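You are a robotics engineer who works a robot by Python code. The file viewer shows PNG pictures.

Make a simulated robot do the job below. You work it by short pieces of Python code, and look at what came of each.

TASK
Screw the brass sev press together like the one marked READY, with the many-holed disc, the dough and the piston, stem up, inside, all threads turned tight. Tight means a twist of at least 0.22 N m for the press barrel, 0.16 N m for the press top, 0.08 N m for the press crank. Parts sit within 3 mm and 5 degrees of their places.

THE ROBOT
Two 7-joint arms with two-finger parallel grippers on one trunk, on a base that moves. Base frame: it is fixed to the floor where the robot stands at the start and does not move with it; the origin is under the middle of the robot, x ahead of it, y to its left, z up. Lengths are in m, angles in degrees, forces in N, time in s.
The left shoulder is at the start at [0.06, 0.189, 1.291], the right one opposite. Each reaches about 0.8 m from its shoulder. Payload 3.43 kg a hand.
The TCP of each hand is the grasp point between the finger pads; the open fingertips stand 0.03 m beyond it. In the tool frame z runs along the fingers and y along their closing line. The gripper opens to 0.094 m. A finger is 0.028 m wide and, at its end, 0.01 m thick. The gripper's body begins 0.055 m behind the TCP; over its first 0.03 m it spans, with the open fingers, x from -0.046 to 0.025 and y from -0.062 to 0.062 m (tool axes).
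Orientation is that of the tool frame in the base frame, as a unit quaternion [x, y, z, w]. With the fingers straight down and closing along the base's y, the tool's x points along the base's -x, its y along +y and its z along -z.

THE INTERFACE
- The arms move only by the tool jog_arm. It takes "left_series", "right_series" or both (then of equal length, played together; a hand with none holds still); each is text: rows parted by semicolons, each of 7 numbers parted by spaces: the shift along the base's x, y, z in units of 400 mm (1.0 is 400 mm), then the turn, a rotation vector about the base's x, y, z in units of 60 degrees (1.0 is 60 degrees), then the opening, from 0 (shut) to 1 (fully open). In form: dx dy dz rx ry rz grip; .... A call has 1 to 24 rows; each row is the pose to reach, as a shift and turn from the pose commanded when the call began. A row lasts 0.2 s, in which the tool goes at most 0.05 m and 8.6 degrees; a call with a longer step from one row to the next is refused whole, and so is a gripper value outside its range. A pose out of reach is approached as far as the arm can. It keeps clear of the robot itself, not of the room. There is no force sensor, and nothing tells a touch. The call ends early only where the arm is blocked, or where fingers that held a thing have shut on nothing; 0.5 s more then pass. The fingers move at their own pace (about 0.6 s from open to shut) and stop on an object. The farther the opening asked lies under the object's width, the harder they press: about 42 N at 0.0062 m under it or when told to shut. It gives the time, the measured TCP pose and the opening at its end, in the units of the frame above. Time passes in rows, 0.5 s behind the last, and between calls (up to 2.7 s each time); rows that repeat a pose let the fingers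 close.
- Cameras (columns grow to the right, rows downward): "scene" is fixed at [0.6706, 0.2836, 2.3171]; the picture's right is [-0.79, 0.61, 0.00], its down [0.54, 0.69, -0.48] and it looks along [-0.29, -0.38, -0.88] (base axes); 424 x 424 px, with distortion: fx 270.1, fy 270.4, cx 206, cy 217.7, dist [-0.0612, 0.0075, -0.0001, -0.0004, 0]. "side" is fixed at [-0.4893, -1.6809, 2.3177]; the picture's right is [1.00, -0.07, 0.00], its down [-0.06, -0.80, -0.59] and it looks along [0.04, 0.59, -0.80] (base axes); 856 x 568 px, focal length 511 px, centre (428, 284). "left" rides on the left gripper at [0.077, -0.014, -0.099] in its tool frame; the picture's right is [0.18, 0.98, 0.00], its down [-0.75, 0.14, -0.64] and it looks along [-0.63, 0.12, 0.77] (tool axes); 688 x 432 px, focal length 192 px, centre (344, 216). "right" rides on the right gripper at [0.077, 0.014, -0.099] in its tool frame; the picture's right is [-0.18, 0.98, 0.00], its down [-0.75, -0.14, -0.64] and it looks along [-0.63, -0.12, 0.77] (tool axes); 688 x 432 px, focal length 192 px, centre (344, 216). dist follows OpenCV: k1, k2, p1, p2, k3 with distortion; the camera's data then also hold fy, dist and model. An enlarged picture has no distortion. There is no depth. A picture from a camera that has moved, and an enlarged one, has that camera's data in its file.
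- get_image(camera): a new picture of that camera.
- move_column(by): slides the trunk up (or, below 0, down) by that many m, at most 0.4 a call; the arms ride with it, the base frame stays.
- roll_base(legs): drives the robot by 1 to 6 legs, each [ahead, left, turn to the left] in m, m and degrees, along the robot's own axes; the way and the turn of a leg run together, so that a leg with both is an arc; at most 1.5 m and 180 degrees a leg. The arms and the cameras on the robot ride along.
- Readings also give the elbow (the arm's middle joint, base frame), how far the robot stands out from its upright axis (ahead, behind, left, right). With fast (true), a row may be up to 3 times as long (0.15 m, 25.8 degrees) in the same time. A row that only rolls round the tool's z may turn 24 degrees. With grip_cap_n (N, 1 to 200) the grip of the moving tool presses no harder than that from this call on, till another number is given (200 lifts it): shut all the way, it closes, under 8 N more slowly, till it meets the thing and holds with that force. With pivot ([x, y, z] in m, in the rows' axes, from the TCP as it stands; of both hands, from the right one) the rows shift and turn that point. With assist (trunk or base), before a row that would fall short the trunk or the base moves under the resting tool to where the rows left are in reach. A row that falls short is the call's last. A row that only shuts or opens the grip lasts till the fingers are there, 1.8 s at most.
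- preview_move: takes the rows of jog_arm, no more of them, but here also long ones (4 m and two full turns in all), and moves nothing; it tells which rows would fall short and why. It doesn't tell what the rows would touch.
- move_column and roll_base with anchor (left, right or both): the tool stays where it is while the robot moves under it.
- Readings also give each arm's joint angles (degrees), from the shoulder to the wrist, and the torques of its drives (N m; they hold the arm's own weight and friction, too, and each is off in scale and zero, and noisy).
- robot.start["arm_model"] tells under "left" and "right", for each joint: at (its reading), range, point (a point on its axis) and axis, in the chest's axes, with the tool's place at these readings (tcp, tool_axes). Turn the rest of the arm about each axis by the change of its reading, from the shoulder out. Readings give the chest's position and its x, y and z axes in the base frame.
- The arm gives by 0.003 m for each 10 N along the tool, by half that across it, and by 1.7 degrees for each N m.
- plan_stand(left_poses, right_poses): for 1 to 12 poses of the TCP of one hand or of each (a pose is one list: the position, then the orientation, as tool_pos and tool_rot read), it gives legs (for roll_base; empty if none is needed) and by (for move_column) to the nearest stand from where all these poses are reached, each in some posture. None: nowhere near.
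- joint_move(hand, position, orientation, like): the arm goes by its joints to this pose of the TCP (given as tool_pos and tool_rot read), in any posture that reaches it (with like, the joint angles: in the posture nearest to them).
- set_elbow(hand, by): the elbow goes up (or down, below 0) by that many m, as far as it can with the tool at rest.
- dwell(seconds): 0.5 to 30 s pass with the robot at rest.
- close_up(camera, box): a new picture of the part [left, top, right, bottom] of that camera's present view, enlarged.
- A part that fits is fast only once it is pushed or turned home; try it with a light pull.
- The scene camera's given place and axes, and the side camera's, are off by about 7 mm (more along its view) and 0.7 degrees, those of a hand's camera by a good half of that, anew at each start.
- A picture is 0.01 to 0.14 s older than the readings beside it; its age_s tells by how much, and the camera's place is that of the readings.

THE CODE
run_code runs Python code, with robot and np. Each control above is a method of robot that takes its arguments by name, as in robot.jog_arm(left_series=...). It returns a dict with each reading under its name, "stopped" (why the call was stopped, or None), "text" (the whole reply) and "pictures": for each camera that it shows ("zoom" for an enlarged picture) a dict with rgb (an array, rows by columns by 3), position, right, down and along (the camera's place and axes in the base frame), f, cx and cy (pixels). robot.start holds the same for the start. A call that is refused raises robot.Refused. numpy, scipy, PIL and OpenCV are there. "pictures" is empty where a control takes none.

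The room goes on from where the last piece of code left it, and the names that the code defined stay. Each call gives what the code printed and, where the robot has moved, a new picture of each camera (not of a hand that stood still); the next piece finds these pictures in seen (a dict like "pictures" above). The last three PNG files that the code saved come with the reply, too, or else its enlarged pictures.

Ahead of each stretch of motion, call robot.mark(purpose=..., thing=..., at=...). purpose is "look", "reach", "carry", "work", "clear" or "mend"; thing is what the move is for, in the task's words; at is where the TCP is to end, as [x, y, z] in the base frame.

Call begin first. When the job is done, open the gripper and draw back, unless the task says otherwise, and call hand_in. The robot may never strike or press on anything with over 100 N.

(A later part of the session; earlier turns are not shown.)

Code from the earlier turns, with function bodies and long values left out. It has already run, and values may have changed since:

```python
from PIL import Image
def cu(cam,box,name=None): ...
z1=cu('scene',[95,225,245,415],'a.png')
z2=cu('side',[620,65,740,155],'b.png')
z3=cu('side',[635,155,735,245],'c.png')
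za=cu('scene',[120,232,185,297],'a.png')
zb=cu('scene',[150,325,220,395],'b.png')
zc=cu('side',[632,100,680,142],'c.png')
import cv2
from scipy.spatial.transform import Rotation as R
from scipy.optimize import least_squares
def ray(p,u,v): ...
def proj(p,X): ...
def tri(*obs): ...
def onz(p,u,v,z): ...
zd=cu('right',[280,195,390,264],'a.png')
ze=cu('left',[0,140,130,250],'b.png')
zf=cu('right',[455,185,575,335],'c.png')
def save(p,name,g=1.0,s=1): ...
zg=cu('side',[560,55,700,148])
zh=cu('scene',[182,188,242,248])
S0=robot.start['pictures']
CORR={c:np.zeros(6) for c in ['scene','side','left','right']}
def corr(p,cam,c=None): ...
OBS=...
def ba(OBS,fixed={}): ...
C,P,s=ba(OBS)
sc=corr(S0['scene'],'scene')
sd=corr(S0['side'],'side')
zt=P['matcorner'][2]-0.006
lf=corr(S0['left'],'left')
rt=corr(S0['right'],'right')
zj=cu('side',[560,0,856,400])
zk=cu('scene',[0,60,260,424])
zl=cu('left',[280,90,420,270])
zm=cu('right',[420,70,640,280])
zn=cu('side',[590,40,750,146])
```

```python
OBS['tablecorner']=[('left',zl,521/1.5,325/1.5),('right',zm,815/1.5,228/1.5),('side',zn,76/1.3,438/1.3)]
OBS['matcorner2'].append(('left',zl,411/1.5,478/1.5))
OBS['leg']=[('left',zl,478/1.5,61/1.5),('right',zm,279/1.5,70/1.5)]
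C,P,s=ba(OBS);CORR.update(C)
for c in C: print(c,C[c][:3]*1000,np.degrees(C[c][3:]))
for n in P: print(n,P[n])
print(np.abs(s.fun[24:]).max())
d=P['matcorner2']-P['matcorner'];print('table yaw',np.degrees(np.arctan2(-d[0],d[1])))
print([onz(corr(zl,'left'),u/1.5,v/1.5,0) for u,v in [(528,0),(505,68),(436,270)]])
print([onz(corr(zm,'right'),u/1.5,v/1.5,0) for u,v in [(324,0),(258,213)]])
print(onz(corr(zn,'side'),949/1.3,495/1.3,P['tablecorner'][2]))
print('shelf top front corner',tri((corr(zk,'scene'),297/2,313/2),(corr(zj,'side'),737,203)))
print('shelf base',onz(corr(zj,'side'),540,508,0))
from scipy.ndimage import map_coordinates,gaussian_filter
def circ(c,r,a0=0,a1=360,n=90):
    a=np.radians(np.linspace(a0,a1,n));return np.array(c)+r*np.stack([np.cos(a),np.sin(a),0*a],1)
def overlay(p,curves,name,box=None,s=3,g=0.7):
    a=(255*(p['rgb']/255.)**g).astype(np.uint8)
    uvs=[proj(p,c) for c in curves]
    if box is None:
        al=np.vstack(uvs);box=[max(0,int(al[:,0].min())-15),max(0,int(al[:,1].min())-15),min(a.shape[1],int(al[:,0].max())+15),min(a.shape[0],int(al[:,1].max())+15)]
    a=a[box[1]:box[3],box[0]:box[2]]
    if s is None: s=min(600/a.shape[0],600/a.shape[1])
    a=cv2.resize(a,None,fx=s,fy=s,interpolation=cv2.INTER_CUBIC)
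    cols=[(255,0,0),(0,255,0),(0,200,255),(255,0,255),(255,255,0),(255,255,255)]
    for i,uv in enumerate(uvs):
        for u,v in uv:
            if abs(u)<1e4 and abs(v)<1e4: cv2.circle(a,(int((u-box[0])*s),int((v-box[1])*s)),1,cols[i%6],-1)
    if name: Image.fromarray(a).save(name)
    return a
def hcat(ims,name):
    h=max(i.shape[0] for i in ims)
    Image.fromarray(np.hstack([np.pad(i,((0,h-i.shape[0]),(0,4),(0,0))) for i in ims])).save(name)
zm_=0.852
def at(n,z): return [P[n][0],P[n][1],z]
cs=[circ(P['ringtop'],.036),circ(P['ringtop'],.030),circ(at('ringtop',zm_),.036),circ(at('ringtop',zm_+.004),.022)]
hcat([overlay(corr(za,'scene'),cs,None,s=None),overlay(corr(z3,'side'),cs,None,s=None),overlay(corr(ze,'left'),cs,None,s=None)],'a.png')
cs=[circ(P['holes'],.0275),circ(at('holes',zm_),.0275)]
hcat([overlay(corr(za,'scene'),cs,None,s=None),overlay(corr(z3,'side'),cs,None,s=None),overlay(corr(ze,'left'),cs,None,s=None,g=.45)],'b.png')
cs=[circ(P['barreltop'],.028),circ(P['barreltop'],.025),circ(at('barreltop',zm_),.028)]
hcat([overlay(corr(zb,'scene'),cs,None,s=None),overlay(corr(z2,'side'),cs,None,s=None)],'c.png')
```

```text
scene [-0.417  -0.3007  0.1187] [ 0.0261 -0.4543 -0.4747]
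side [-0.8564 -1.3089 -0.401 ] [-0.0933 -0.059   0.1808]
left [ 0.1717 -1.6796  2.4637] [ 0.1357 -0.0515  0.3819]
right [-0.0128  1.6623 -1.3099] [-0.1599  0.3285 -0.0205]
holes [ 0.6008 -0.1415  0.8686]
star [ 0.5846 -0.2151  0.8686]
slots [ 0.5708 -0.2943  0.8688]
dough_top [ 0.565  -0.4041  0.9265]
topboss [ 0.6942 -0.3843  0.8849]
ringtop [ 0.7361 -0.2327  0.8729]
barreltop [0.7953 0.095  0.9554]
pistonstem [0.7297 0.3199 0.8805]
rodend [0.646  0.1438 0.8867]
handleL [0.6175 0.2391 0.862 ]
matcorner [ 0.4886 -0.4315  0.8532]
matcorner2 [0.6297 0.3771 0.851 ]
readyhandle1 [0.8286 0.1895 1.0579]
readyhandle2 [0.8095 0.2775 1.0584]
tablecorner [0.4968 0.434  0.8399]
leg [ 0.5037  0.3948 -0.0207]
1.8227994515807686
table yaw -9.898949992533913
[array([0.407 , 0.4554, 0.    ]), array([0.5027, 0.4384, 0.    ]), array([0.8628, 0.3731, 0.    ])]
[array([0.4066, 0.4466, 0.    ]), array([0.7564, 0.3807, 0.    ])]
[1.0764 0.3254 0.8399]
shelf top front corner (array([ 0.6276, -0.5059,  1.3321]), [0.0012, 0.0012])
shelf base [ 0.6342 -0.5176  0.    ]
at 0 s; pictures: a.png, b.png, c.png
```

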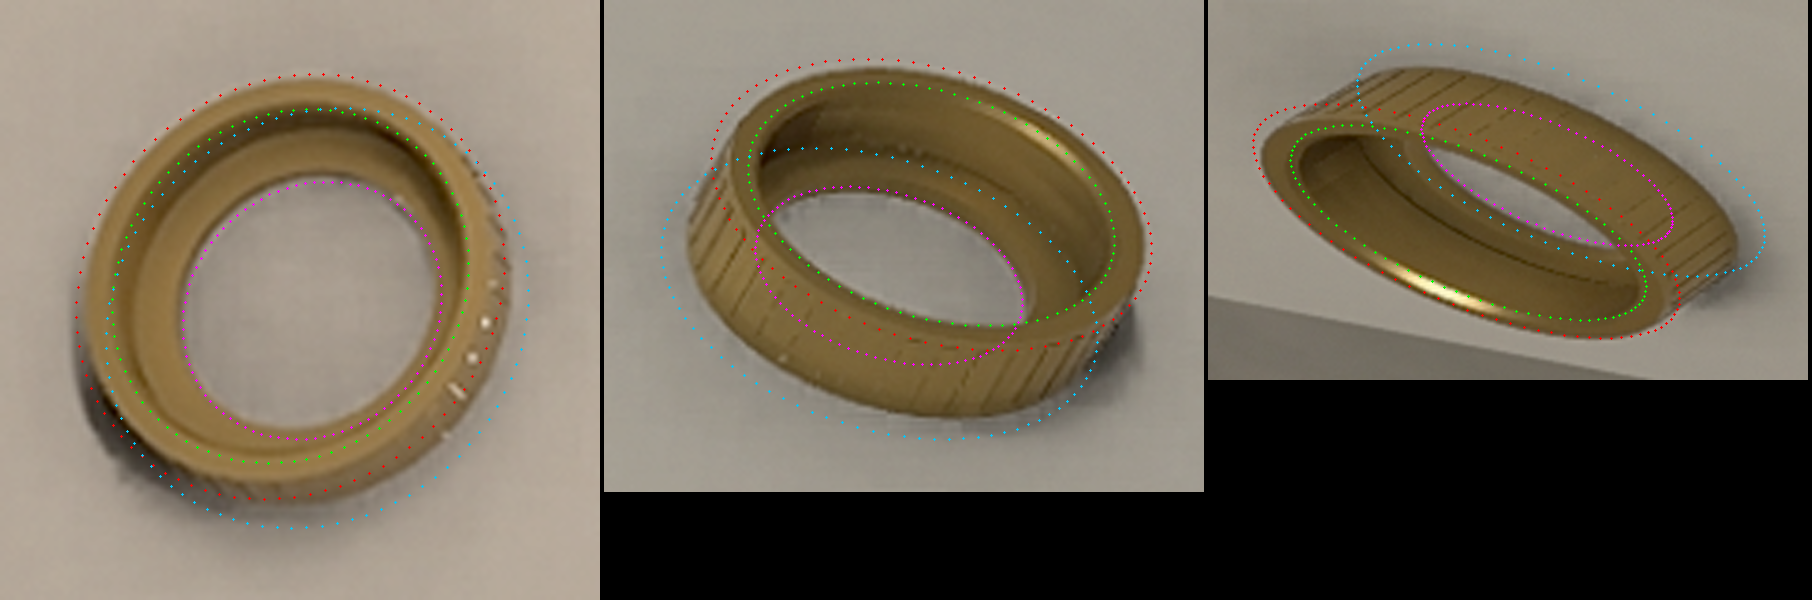

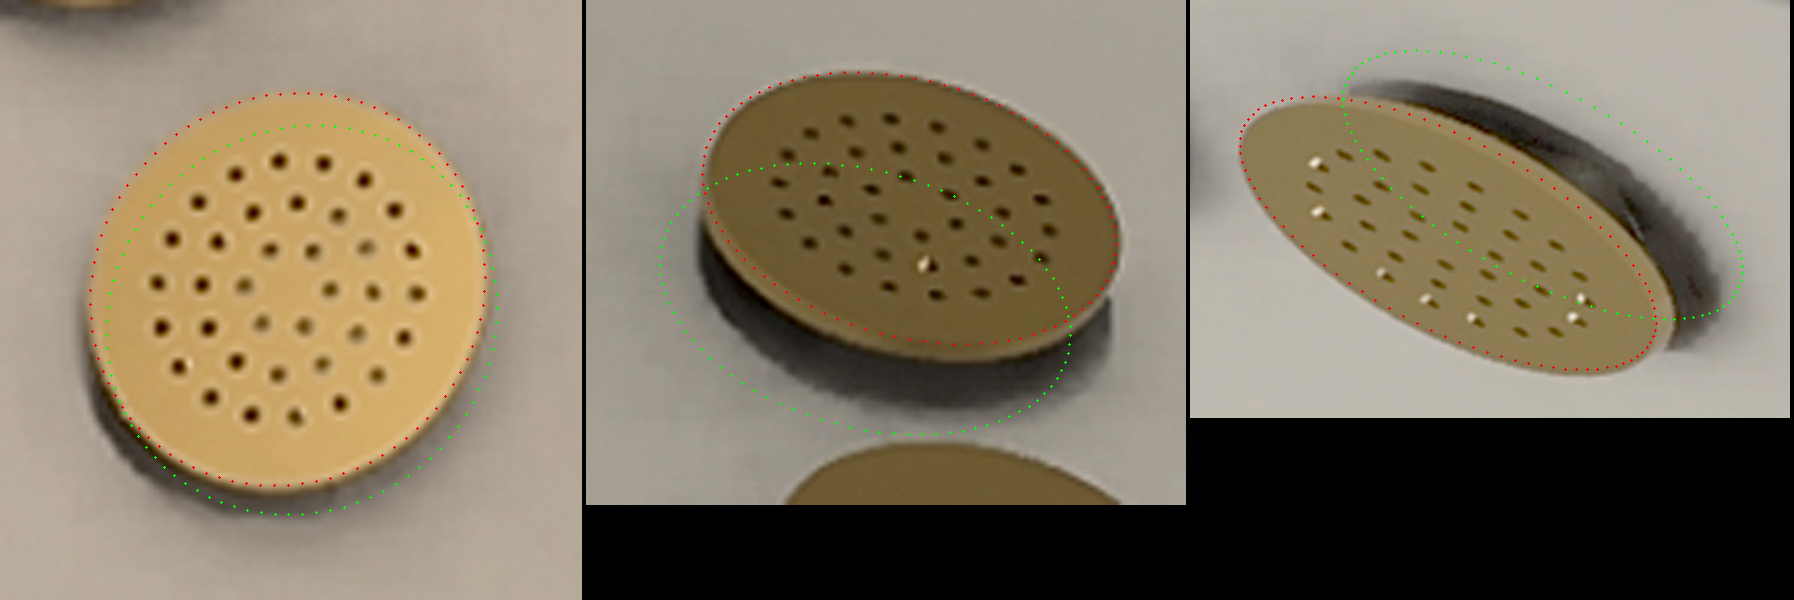

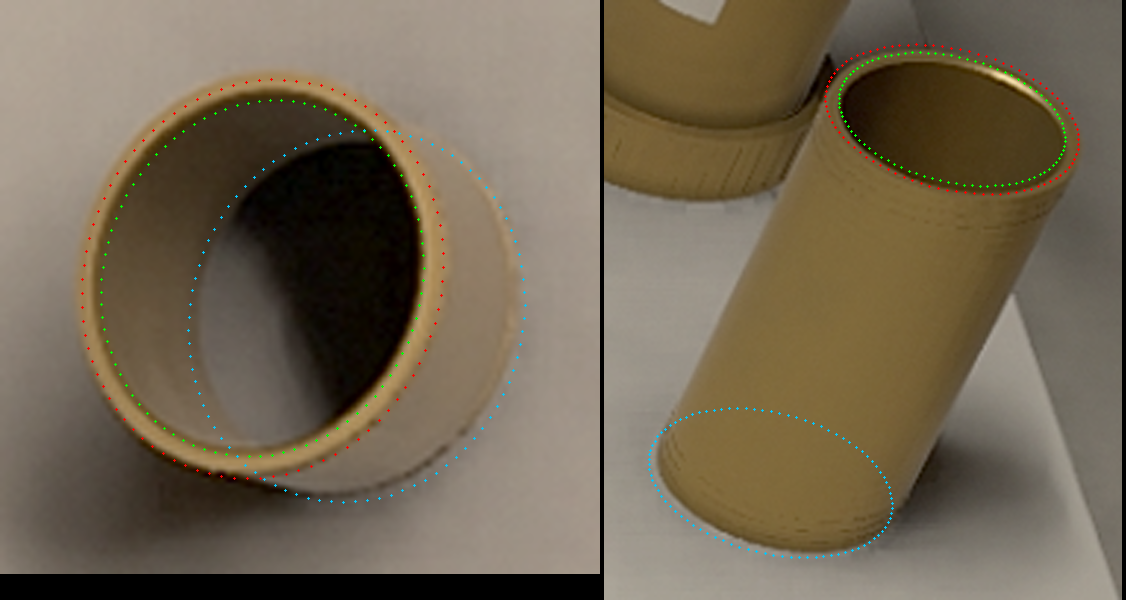

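```python
ST=robot.start
def Tof(st,h): return np.array(st[h+'_tool_pos'],float),R.from_quat(st[h+'_tool_rot']).as_matrix()
def boxe(lo,hi,n=12):
    lo=np.array(lo,float);hi=np.array(hi,float);out=[]
    for ax in range(3):
        o=[i for i in range(3) if i!=ax]
        for a in (lo,hi):
            for b in (lo,hi):
                for t in np.linspace(0,1,n):
                    q=np.zeros(3);q[ax]=lo[ax]+t*(hi[ax]-lo[ax]);q[o[0]]=a[o[0]];q[o[1]]=b[o[1]];out.append(q)
    return np.array(out)
CAMT={}
for h in ('left','right'):
    p_,R_=Tof(ST,h);c=S0[h]
    CAMT[h]=(R_.T@(c['position']-p_),R_.T@np.stack([c['right'],c['down'],c['along']],1))
    print(h,CAMT[h])
def handmodel(h,w):
    cp,cR=CAMT[h]
    return [boxe([-.025,-.055,-.1],[.025,.055,-.055]),boxe([-.046,-.02,-.1],[-.025,.02,-.062]),
      boxe([-.0125,-.0125,-.025],[.0125,.0125,0])@cR.T+cp,
      np.vstack([boxe([-.014,w/2,.012],[.014,w/2+.01,.03]),boxe([-.014,-w/2-.01,.012],[.014,-w/2,.03])]),
      np.vstack([boxe([-.014,w/2,-.055],[.014,w/2+.015,.012]),boxe([-.014,-w/2-.015,-.055],[.014,-w/2,.012])]),
      np.vstack([circ([0,0,-.12],.036),circ([0,0,-.16],.036)])]
p_,R_=Tof(ST,'right')
cs=[c@R_.T+p_ for c in handmodel('right',.094)]
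hcat([overlay(corr(zg,'side'),cs,None,s=2.6,g=.5),overlay(corr(zh,'scene'),cs,None,s=3.4,g=.5)],'a.png')
overlay(corr(S0['right'],'right'),cs[:1]+cs[3:5],'b.png',box=[150,120,540,330],s=4,g=.5)
p_,R_=Tof(ST,'left')
cs=[c@R_.T+p_ for c in handmodel('left',.094)]
overlay(corr(S0['left'],'left'),cs[:1]+cs[3:5],'c.png',box=[130,130,540,350],s=4,g=.5);
```

```text
left (array([ 0.0766, -0.0145, -0.0971]), array([[ 0.1861, -0.7514, -0.633 ],
       [ 0.9825,  0.1425,  0.1198],
       [ 0.0002, -0.6443,  0.7648]]))
right (array([ 0.0776,  0.0151, -0.1003]), array([[-0.1848, -0.7533, -0.6312],
       [ 0.9828, -0.1404, -0.1203],
       [ 0.002 , -0.6426,  0.7662]]))
at 0 s; pictures: a.png, b.png, c.png
```

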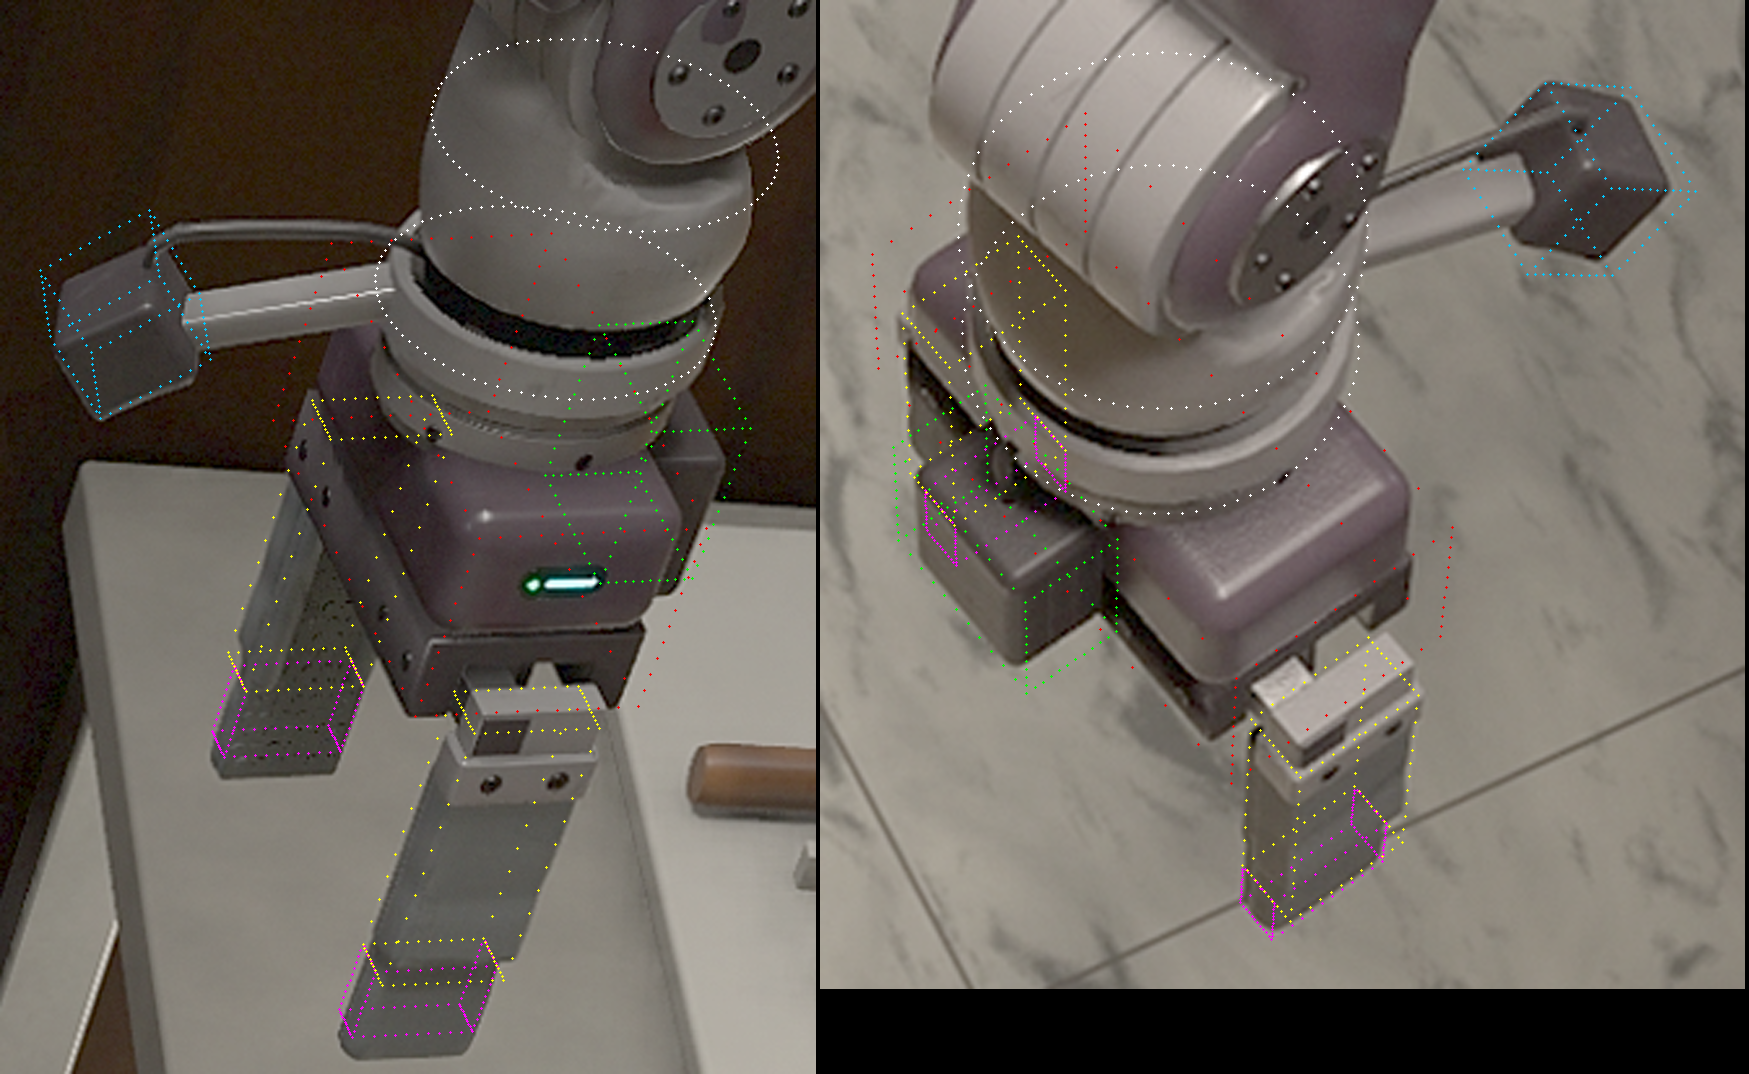

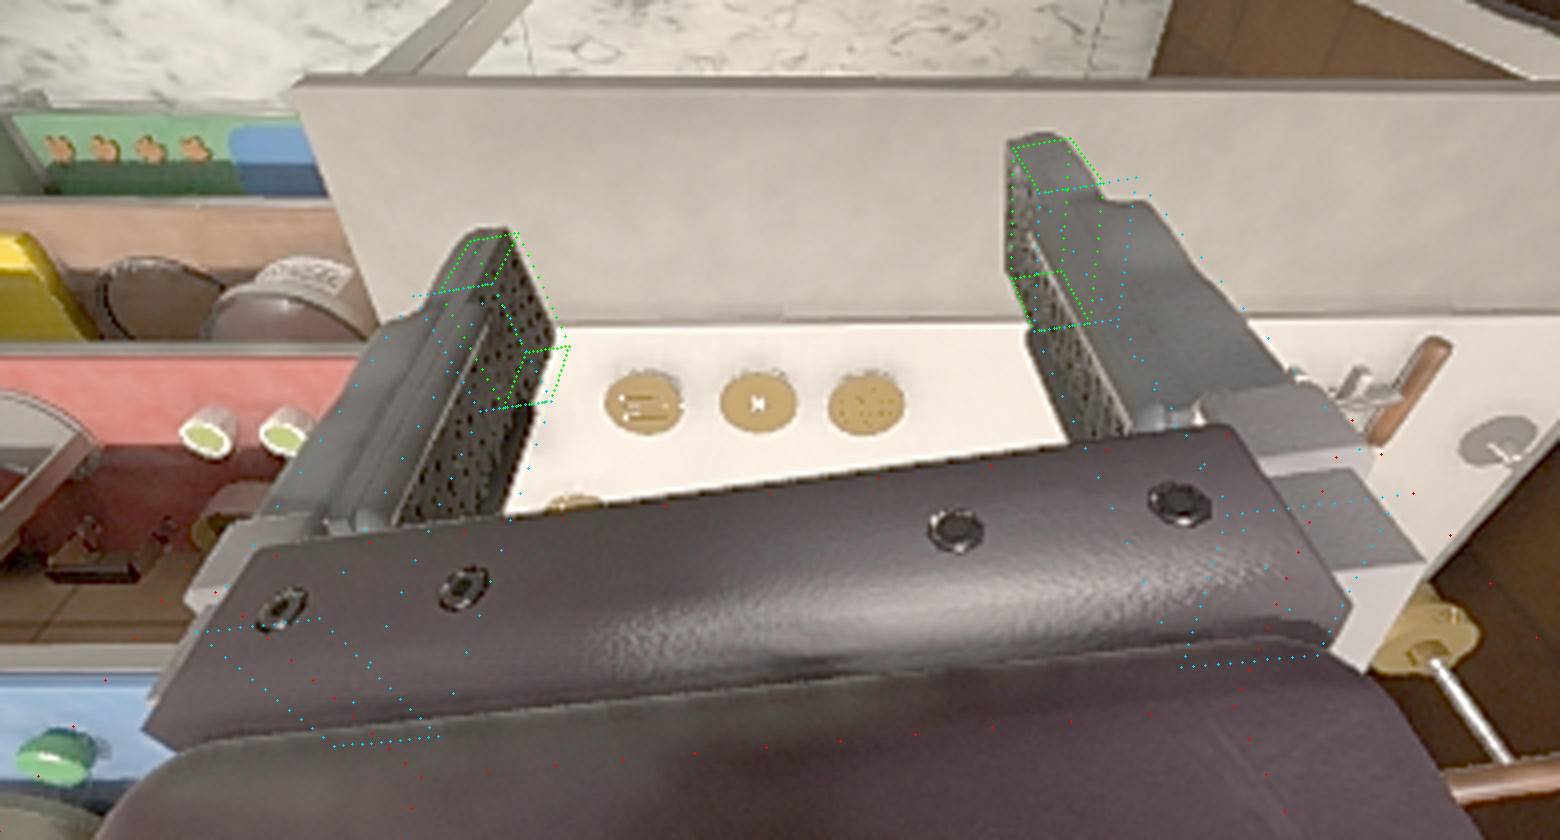

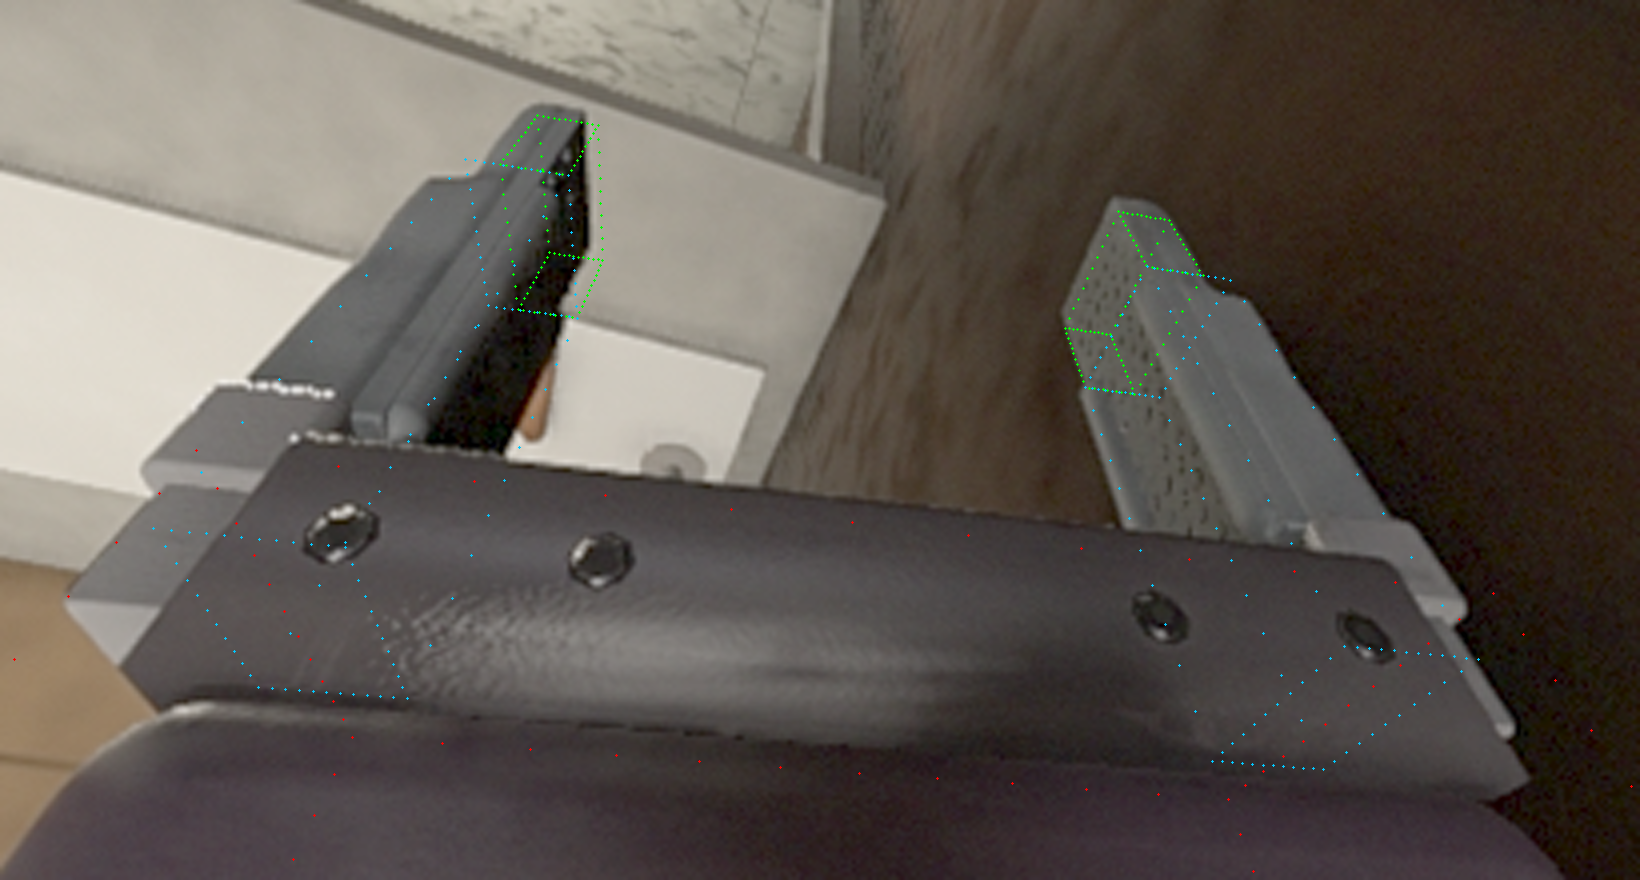

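```python
AM=ST['arm_model']
def fk(h,q,chest=np.array([0,0,1.29]),allp=False):
    m=AM[h];Rm=np.eye(3);t=np.zeros(3);ps=[]
    for i in range(7):
        a=np.array(m['axis'][i]);a=a/np.linalg.norm(a);p=np.array(m['point'][i])
        ps.append(Rm@p+t+chest)
        Ri=R.from_rotvec(a*np.radians(q[i]-m['at'][i])).as_matrix()
        t=Rm@(p-Ri@p)+t;Rm=Rm@Ri
    pos=Rm@np.array(m['tcp'])+t+chest;Rt=Rm@np.array(m['tool_axes']).T
    return (pos,Rt,ps) if allp else (pos,Rt)
def ik(h,pos,Rt,q0,chest):
    rg=np.array(AM[h]['range'])
    def f(q):
        p,Rq=fk(h,q,chest)
        return np.r_[(p-pos)*1000,np.degrees(R.from_matrix(Rq@Rt.T).as_rotvec())*5,(q-q0)*0.003]
    s=least_squares(f,np.clip(q0,rg[:,0]+1,rg[:,1]-1),bounds=(rg[:,0],rg[:,1]))
    return s.x,np.linalg.norm(s.fun[:6])
def ori(az,pitch=90):
    # az: direction of tool x (camera side) when pointing down = pointing direction when pitched up; pitch: below horizontal
    a=np.radians(az);t=np.radians(pitch);hv=np.array([np.cos(a),np.sin(a),0]);up=np.array([0,0,1.])
    z=hv*np.cos(t)-up*np.sin(t);x=hv*np.sin(t)+up*np.cos(t)
    return np.stack([x,np.cross(z,x),z],1)
for x0 in (0.28,0.32):
    ch=np.array([x0,0,1.29]);print('x0',x0)
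    q=np.array(AM['right']['at'])
    for n,p,o in [('disc',[.601,-.1415,.895],ori(180)),('ring',[.736,-.233,.905],ori(180)),('barrel',[.795,.095,.966],ori(180)),('barrel up',[.795,.095,1.02],ori(180)),('dough',[.565,-.404,.94],ori(180)),('top',[.694,-.384,.887],ori(180)),('crank',[.736,-.233,1.12],ori(180))]:
        q,e=ik('right',np.array(p),o,q,ch);print(' R',n,q.round(0),round(e,2))
    q=np.array(AM['left']['at'])
    for n,p,o in [('wait',[.6,.23,1.1],ori(-90)),('mid',[.7,0,1.0],ori(-90,55)),('hold',[.736,-.218,.881],ori(-90,21)),('hold-75',[.732,-.218,.881],ori(-75,21)),('holdb',[.736,-.218,.905],ori(-90,12)),('present',[.736,-.21,1.05],ori(-90,15)),('mid',[.7,0,1.0],ori(-90,55)),('pist in',[.736,-.233,.97],ori(-100)),('piston',[.73,.32,.9],ori(-100)),('x',[.68,.25,.95],ori(180)),('crank',[.655,.195,.895],ori(80))]:
        q,e=ik('left',np.array(p),o,q,ch);print(' L',n,q.round(0),round(e,2))
```

```text
x0 0.28
 R disc [-10.  49.  37. 105.   0. -10.  10.] 0.0
 R ring [ 6. 59. 23. 84. -0. 15. -6.] 0.0
 R barrel [-32.  75.   4.  54.  -0.  47.  32.] 0.0
 R barrel up [-32.  67.   4.  59.  -0.  50.  32.] 0.0
 R dough [ 43.  46.  26. 108. -38.   0.  -6.] 0.0
 R top [ 29.  65.  17.  84.  -0.  14. -28.] 0.0
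 R crank [  6.  32.   9. 103.  -0.  36.  -6.] 0.0
 L wait [  9.   8.  30. 124.   0.  18.  81.] 0.0
 L mid [-11.  31.  53.  76.  72.  36.  35.] 0.0
 L hold [-29.  97.  39.   2.  96.  55.  46.] 2.91
 L hold-75 [-33.  85.  58.   2. 120.  46.  32.] 0.0
 L holdb [-30.  91.  46.   2. 105.  55.  40.] 34.58
 L present [-29.  47.  83.   2.  98.  55.  49.] 21.06
 L mid [-11.  13.  95.  34.  54.  44.  59.] 0.0
 L pist in [-47.  89. -12.  46.   0.  55. 127.] 10.64
 L piston [19. 68.  8. 89.  0. 15. 61.] 0.0
 L x [ 10.  53.  13. 109.   0.   6. -11.] 0.0
 L crank [  1.  50.  36.  94. -45.  -0. -56.] 0.0
x0 0.32
 R disc [-12.  46.  43. 108.   0. -17.  12.] 0.0
 R ring [ 7. 53. 29. 90. -0.  8. -7.] 0.0
 R barrel [-34.  65.  12.  64.  -0.  39.  34.] 0.0
 R barrel up [-34.  58.  11.  68.  -0.  43.  34.] 0.0
 R dough [ 49.  33.  47.  99. -42.   0.  -7.] 0.0
 R top [ 32.  53.  38.  79.  -0.  11. -31.] 0.0
 R crank [  7.  16.  28. 102.  -0.  34.  -7.] 0.0
 L wait [ 11.   3.  32. 131.   0.  14.  79.] 0.0
 L mid [-12.  20.  66.  77.  77.  35.  30.] 0.0
 L hold [-31.  87.  55.   2. 103.  55.  38.] 0.32
 L hold-75 [-36.  78.  70.   2. 127.  48.  25.] 0.0
 L holdb [-33.  81.  61.   2. 110.  55.  34.] 34.81
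 L present [-31.  39.  95.   2. 102.  55.  45.] 15.78
 L mid [-12.   5.  95.  50.  62.  39.  50.] 0.0
 L pist in [-50.  73.  17.  35.   0.  55. 130.] 0.0
 L piston [21. 46. 47. 72.  0. 15. 59.] 0.0
 L x [ 12.  28.  53.  91.   0.   8. -12.] 0.0
 L crank [  1.  34.  63.  84. -45.  -0. -57.] 0.0
at 0 s; pictures: none, as the robot has not moved
```

```python
def postures(h,pos,Rt,chest):
    rg=np.array(AM[h]['range']);mid=rg.mean(1);half=(rg[:,1]-rg[:,0])/2;out=[]
    for q0 in ([-20,70,30,50,-50,-60,150],[-20,70,30,50,120,45,30],[0,50,30,80,0,10,0]):
        def f(q):
            p,Rq=fk(h,q,chest)
            return np.r_[(p-pos)*1000,np.degrees(R.from_matrix(Rq@Rt.T).as_rotvec())*5,((q-mid)/half)**5*0.5]
        s=least_squares(f,np.array(q0,float),bounds=(rg[:,0],rg[:,1]),max_nfev=150)
        if np.linalg.norm(s.fun[:6])<.5 and not any(np.abs(s.x-o)[4:].max()<20 for o in out): out.append(s.x)
    return [o.round(0).astype(int).tolist() for o in out]
for ch in ([.36,-.03,1.29],[.36,-.03,1.21]):
    ch=np.array(ch);print(ch)
    for n,p,o in [('disc',[.601,-.1415,.895],ori(180)),('barrel up',[.795,.095,1.0],ori(180)),('dough',[.565,-.404,.94],ori(180)),('crank',[.736,-.233,1.12],ori(180))]:
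        print(' R',n,postures('right',np.array(p),o,ch))
    for n,p,o in [('hold-90',[.736,-.218,.881],ori(-90,21)),('hold-70',[.732,-.218,.881],ori(-70,21)),('holdb-90',[.736,-.218,.905],ori(-90,12)),('holdb-70',[.732,-.218,.905],ori(-70,12)),('present',[.736,-.21,1.05],ori(-70,15)),('pist in',[.736,-.233,1.02],ori(-100)),('piston',[.73,.32,.9],ori(-100)),('crank',[.655,.195,.895],ori(80))]:
        print(' L',n,postures('left',np.array(p),o,ch))
```

```text
[ 0.36 -0.03  1.29]
 R disc [[-23, 38, 57, 104, 0, -19, 23]]
 R barrel up [[-40, 64, 0, 79, 0, 37, 40]]
 R dough [[52, 15, 73, 92, -65, 0, 13], [52, 29, 52, 107, 0, -8, -52]]
 R crank [[2, 18, 17, 119, 0, 26, -2]]
 L hold-90 []
 L hold-70 [[-38, 66, 82, 14, 143, 54, 11]]
 L holdb-90 []
 L holdb-70 []
 L present []
 L pist in [[-51, 64, -1, 77, 0, 41, 131]]
 L piston [[27, 55, 26, 93, 0, 5, 52]]
 L crank [[9, 39, 54, 98, 0, -11, -109], [9, 21, 81, 77, 122, 0, 129]]
[ 0.36 -0.03  1.21]
 R disc [[-23, 19, 55, 117, 0, -10, 23]]
 R barrel up [[-40, 55, -3, 83, 0, 45, 40]]
 R dough [[52, 15, 45, 119, -3, 1, -48], [52, 18, 41, 122, 23, 0, -74]]
 R crank [[2, 14, 2, 123, 0, 41, -2]]
 L hold-90 []
 L hold-70 [[-38, 41, 89, 34, 143, 55, 11]]
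 L holdb-90 []
 L holdb-70 []
 L present [[-36, 2, 89, 64, 139, 55, 17]]
 L pist in [[-51, 55, -4, 80, 0, 49, 131]]
 L piston [[28, 43, 22, 104, 0, 11, 52]]
 L crank [[9, 15, 60, 105, -50, 0, -59], [9, 15, 60, 105, 122, 0, 129]]
at 0 s; pictures: none, as the robot has not moved
```

```python
from scipy.interpolate import PchipInterpolator
from scipy.spatial.transform import Slerp
CMD={h:[np.array(ST[h+'_tool_pos'],float),ori(180),0.094] for h in ('left','right')}
LAST=ST; LOG=[]
def rows_txt(h,poses):
    p0,R0,_=CMD[h];out=[]
    for p,Rm,w in poses:
        out.append(' '.join('%.6f'%x for x in np.r_[(p-p0)/0.4,np.degrees(R.from_matrix(Rm@R0.T).as_rotvec())/60,np.clip(w/0.094,0,1)]))
    return '; '.join(out)
def report(r,hands=('left','right')):
    print('t',r['time'],'stopped:',r['stopped'])
    for h in hands:
        p,Rm=Tof(r,h)
        print(' ',h,'pos',p,'err mm',((p-CMD[h][0])*1000).round(1),'rot err',np.degrees(R.from_matrix(Rm@CMD[h][1].T).as_rotvec()).round(1),'w',r[h+'_width'],'\n     q',r[h+'_joint angles'],'tau',r[h+'_joint torques'])
def play(left=None,right=None,preview=False,quiet=False,**kw):
    global LAST
    seq={h:list(s) for h,s in (('left',left),('right',right)) if s}
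    n=max(len(s) for s in seq.values())
    for s in seq.values(): s+= [s[-1]]*(n-len(s))
    if preview:
        idx=np.unique(np.linspace(0,n-1,min(n,24)).round().astype(int))
        r=robot.preview_move(**{h+'_series':rows_txt(h,[s[i] for i in idx]) for h,s in seq.items()});print(n,'rows;',r['text']);return r
    k=int(np.ceil(n/24));b=np.linspace(0,n,k+1).round().astype(int)
    for i,j in zip(b[:-1],b[1:]):
        r=robot.jog_arm(**{h+'_series':rows_txt(h,s[i:j]) for h,s in seq.items()},**kw)
        for h,s in seq.items(): CMD[h]=[np.array(s[j-1][0]),s[j-1][1],s[j-1][2]]
        LAST=r;LOG.append((r,{h:[CMD[h][0].copy(),CMD[h][1].copy(),CMD[h][2]] for h in CMD}))
        if r['stopped']: print(r['text']);break
    if not quiet: report(r,list(seq))
    return r
AZP={'left':[180.,90.],'right':[180.,90.]}
def azp(h):
    Rm=CMD[h][1];y=Rm[:,1];az=np.degrees(np.arctan2(y[0],-y[1]));a=np.radians(az)
    pit=np.degrees(np.arctan2(-Rm[2,2],Rm[0,2]*np.cos(a)+Rm[1,2]*np.sin(a)))
    return az,pit
def path(h,az0,wps,n=None,vmax=0.04,wmax=8.3,ease=0.25):
    # wps: (knot 0..1, pos, az, pitch, width); az0: present az, unwrapped
    az,pit=azp(h);az+=360*round((az0-az)/360);assert abs(az-az0)<3,(az,az0)
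    K=[0]+[w[0] for w in wps]
    Y=np.array([np.r_[CMD[h][0],az,pit,CMD[h][2]]]+[np.r_[w[1],w[2],w[3],w[4]] for w in wps])
    f=PchipInterpolator(K,Y)
    def gen(n):
        t=np.linspace(0,1,n+1);e=ease
        s=np.where(t<e,t*t/(2*e),np.where(t>1-e,1-e-(1-t)**2/(2*e),t-e/2))/(1-e)
        ps=[(y[:3],ori(y[3],y[4]),y[5]) for y in f(np.clip(s,0,1))]
        ok=all(np.linalg.norm(a[0]-b[0])<=vmax and np.degrees(R.from_matrix(a[1]@b[1].T).magnitude())<=wmax for a,b in zip(ps,ps[1:]))
        return ps[1:],ok
    m=n or 2
    while True:
        ps,ok=gen(m)
        if ok: return ps
        m+=1
robot.mark(purpose='reach',thing='sev press parts on the table',at=[0.27,0.25,1.144])
L=path('left',180,[(0.25,[0.335,0.345,1.144],162,90,.094),(1,[0.27,0.25,1.144],90,90,.094)])
play(left=L,preview=True)
play(left=L)
L1=robot.get_image(camera='left')['pictures']['left'];stL1=LAST
robot.mark(purpose='reach',thing='many-holed disc',at=[0.664,-0.185,1.167])
r=robot.roll_base(legs=[[0.35,-0.03,0]]);print(r['text']);LAST=r
```

```text
17 rows; every row is in reach
t 4.3 stopped: None
  left pos [0.2706 0.2511 1.1443] err mm [0.6 1.1 0.3] rot err [-0.  -0.2  0.3] w 0.0939 
     q [16.3, -5.3, 27.4, 134.2, 0.2, 23.5, -106.3] tau [-0.33, -5.71, -5.41, -2.83, 0.0, 0.09, 0.0]
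time: 7.1
left_tool_pos: [0.6187, 0.2209, 1.144]
left_tool_rot: [0.705, 0.709, 0.0, 0.0]
left_width: 0.0939
left_joint angles: [16.3, -5.2, 27.4, 134.2, 0.2, 23.5, -106.3]
left_joint torques: [-0.15, -5.95, -5.49, -2.63, -0.06, 0.05, -0.05]
left_elbow: [0.4823, 0.182, 1.5831]
right_tool_pos: [0.6619, -0.1851, 1.1667]
right_tool_rot: [0.0, 1.0, 0.0, -0.002]
right_width: 0.0941
right_joint angles: [-7.5, 1.9, 16.7, 131.2, -0.1, 30.3, 7.6]
right_joint torques: [0.01, -6.99, -6.49, -3.19, 0.0, 0.05, 0.02]
right_elbow: [0.4979, -0.2059, 1.5885]
trunk travel left (down, up): [-0.863, 0.127]
robot x, y, heading: [0.3457, -0.0295, -0.2]
stands out: [0.361, 0.247, 0.354, 0.262]
chest position: [0.3516, -0.029, 1.2902]
chest axes: [[1.0, 0.0001, -0.0015], [-0.0001, 1.0, -0.0002], [0.0015, 0.0002, 1.0]]
at 7 s; pictures: scene, right, left, side
```

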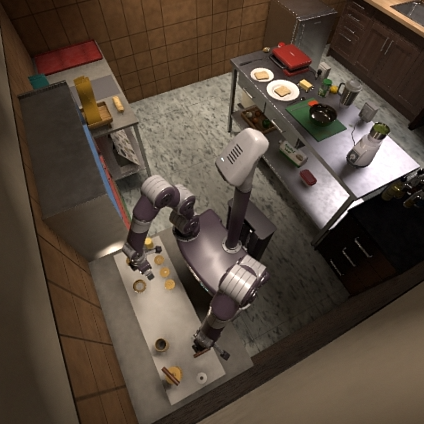

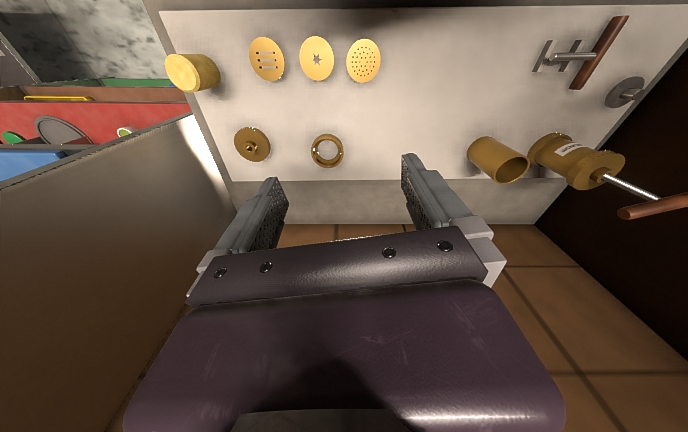

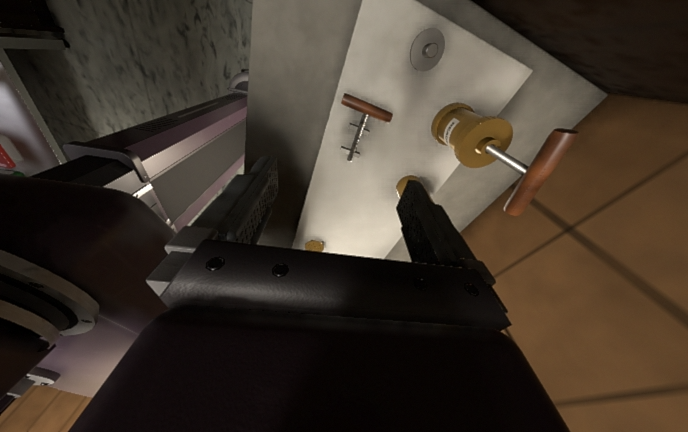

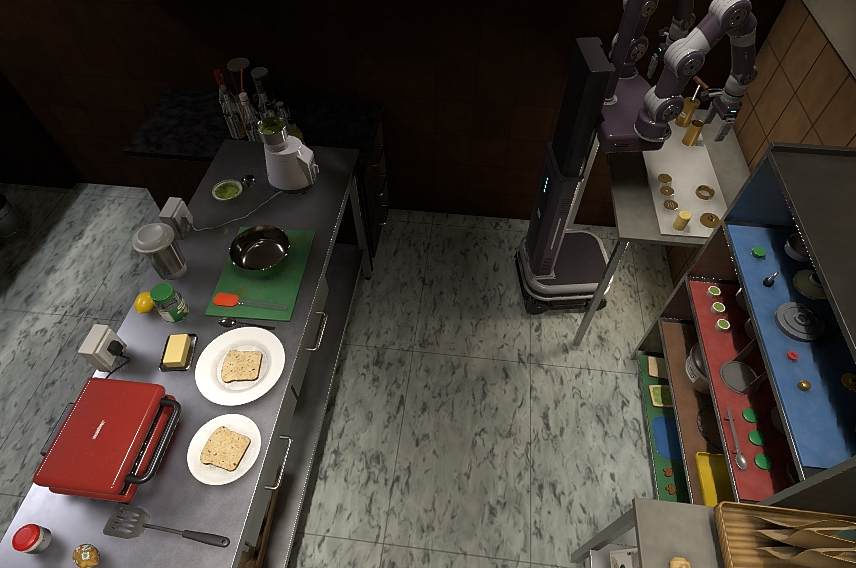

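```python
st2=LAST
for h in CMD: CMD[h][0]=np.array(st2[h+'_tool_pos'],float)
CMD['left'][0]=np.array([.6192,.2209,1.1441]);CMD['right'][0]=np.array([.6623,-.1851,1.1669])
S2=dict(seen)
r2a=cu('right',[275,22,395,97]); r2b=cu('right',[228,112,348,187]); r2c=cu('right',[160,28,290,110])
r2d=cu('right',[460,110,630,215]); r2e=cu('right',[520,10,660,115])
l2a=cu('left',[310,88,435,168]); l2b=cu('left',[370,15,490,90]); l2c=cu('left',[420,95,590,220])
def grid(ps,name,g=0.8,nc=2):
    ims=[(255*(p['rgb']/255.)**g).astype(np.uint8) for p in ps]
    while len(ims)%nc: ims.append(ims[0]*0)
    Image.fromarray(np.vstack([np.hstack(ims[i:i+nc]) for i in range(0,len(ims),nc)])).save(name)
grid([r2a,r2b,r2c,r2d],'a.png');grid([r2e,l2a,l2b,l2c],'b.png',0.6)
for p in (S2['right'],r2a,r2b,S2['left'],l2a): print(p['position'],p['along'],p['f'],p['cx'],p['cy'])
save(L1,'c.png',.7)
```

```text
[ 0.5858 -0.17    1.2669] [ 0.6288 -0.1193 -0.7683] 191.6 344.0 216.0
[ 0.5858 -0.17    1.2669] [ 0.6288 -0.1193 -0.7683] 1098.3 395.6 1113.3
[ 0.5858 -0.17    1.2669] [ 0.6288 -0.1193 -0.7683] 1098.3 665.1 597.3
[0.6062 0.2989 1.2419] [ 0.1229 -0.6295 -0.7673] 191.6 344.0 216.0
[0.6062 0.2989 1.2419] [ 0.1229 -0.6295 -0.7673] 1034.5 190.1 691.2
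at 7 s; pictures: a.png, b.png, c.png
```

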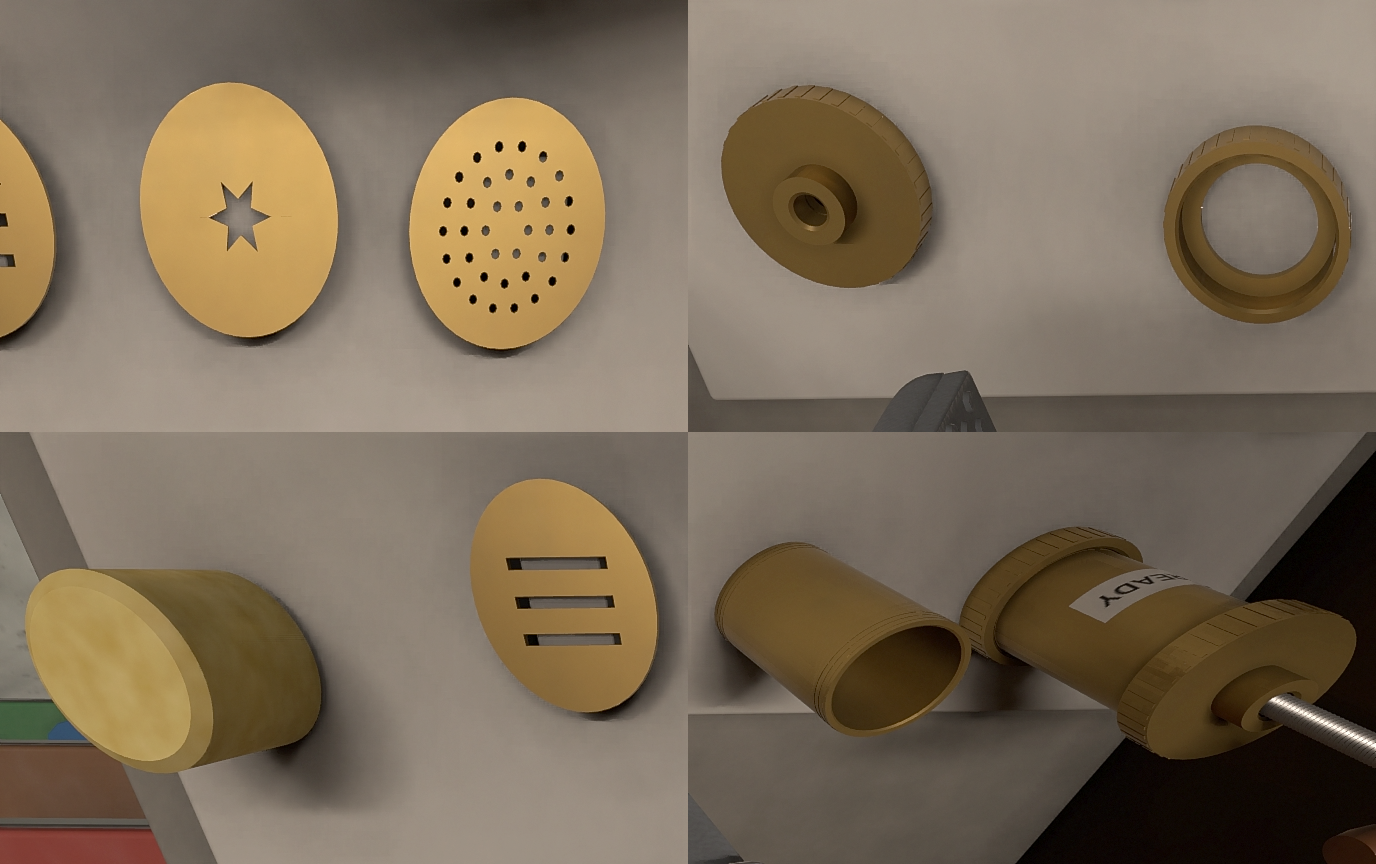

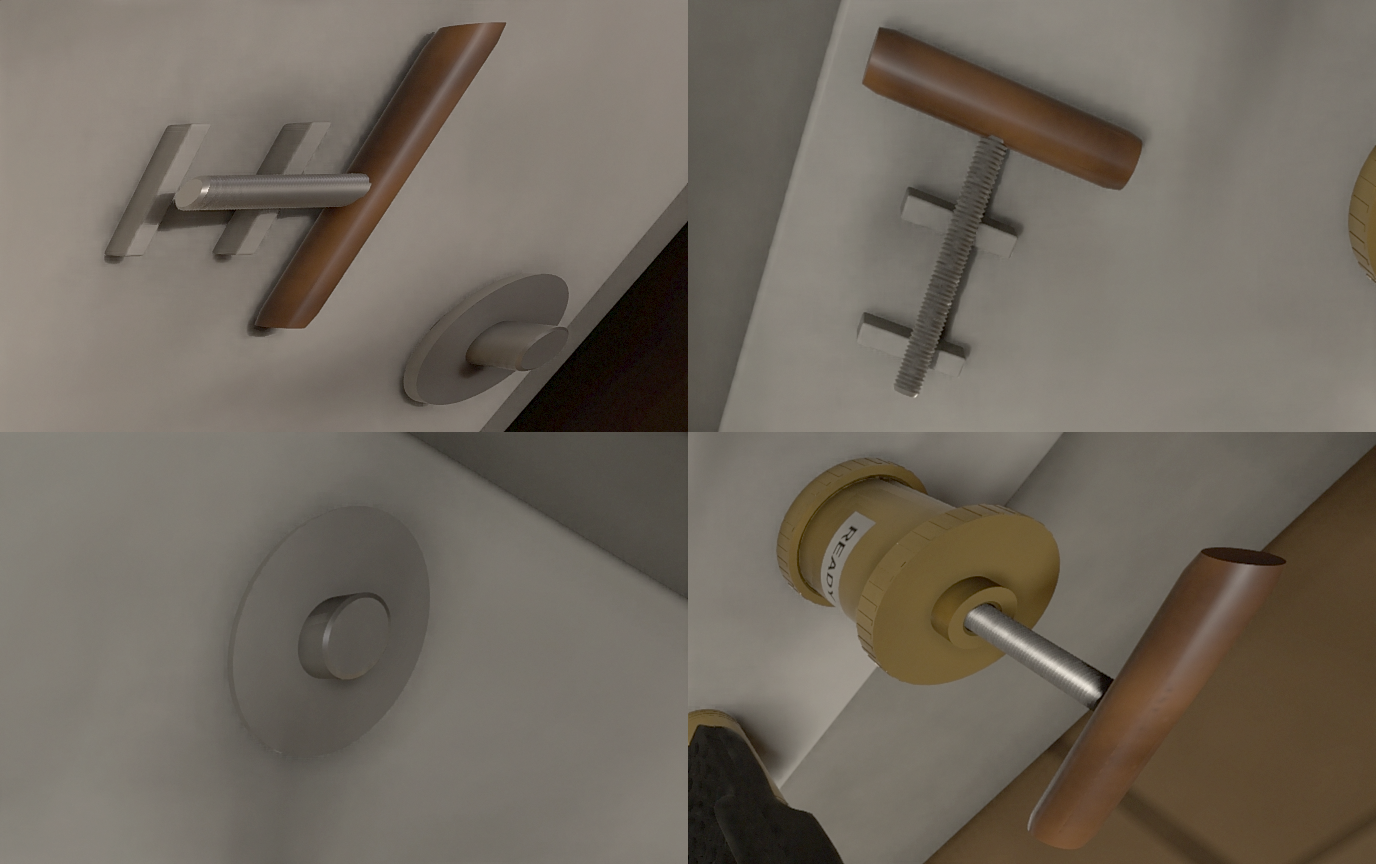

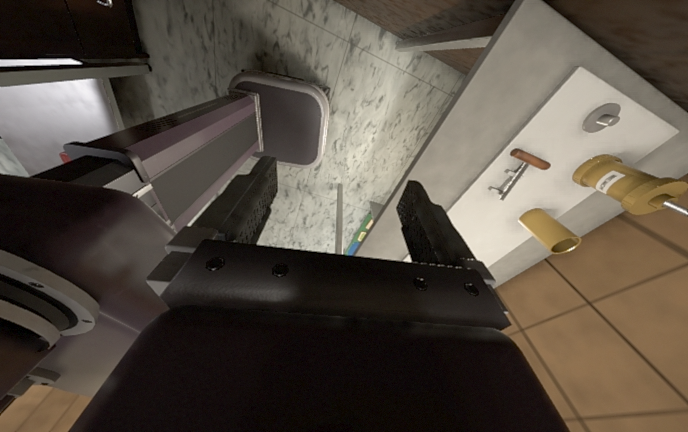

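```python
rf1=cu('right',[215,165,335,240]);rf2=cu('right',[360,145,480,220])
lf1=cu('left',[205,148,325,223]);lf2=cu('left',[365,170,485,245])
rf3=cu('right',[180,235,300,310]);rf4=cu('right',[375,215,495,290])
lf3=cu('left',[170,225,290,300]);lf4=cu('left',[395,255,515,330])
grid([rf1,rf2,rf3,rf4],'a.png',.5);grid([lf1,lf2,lf3,lf4],'b.png',.5)
```

```text
at 7 s; pictures: a.png, b.png
```

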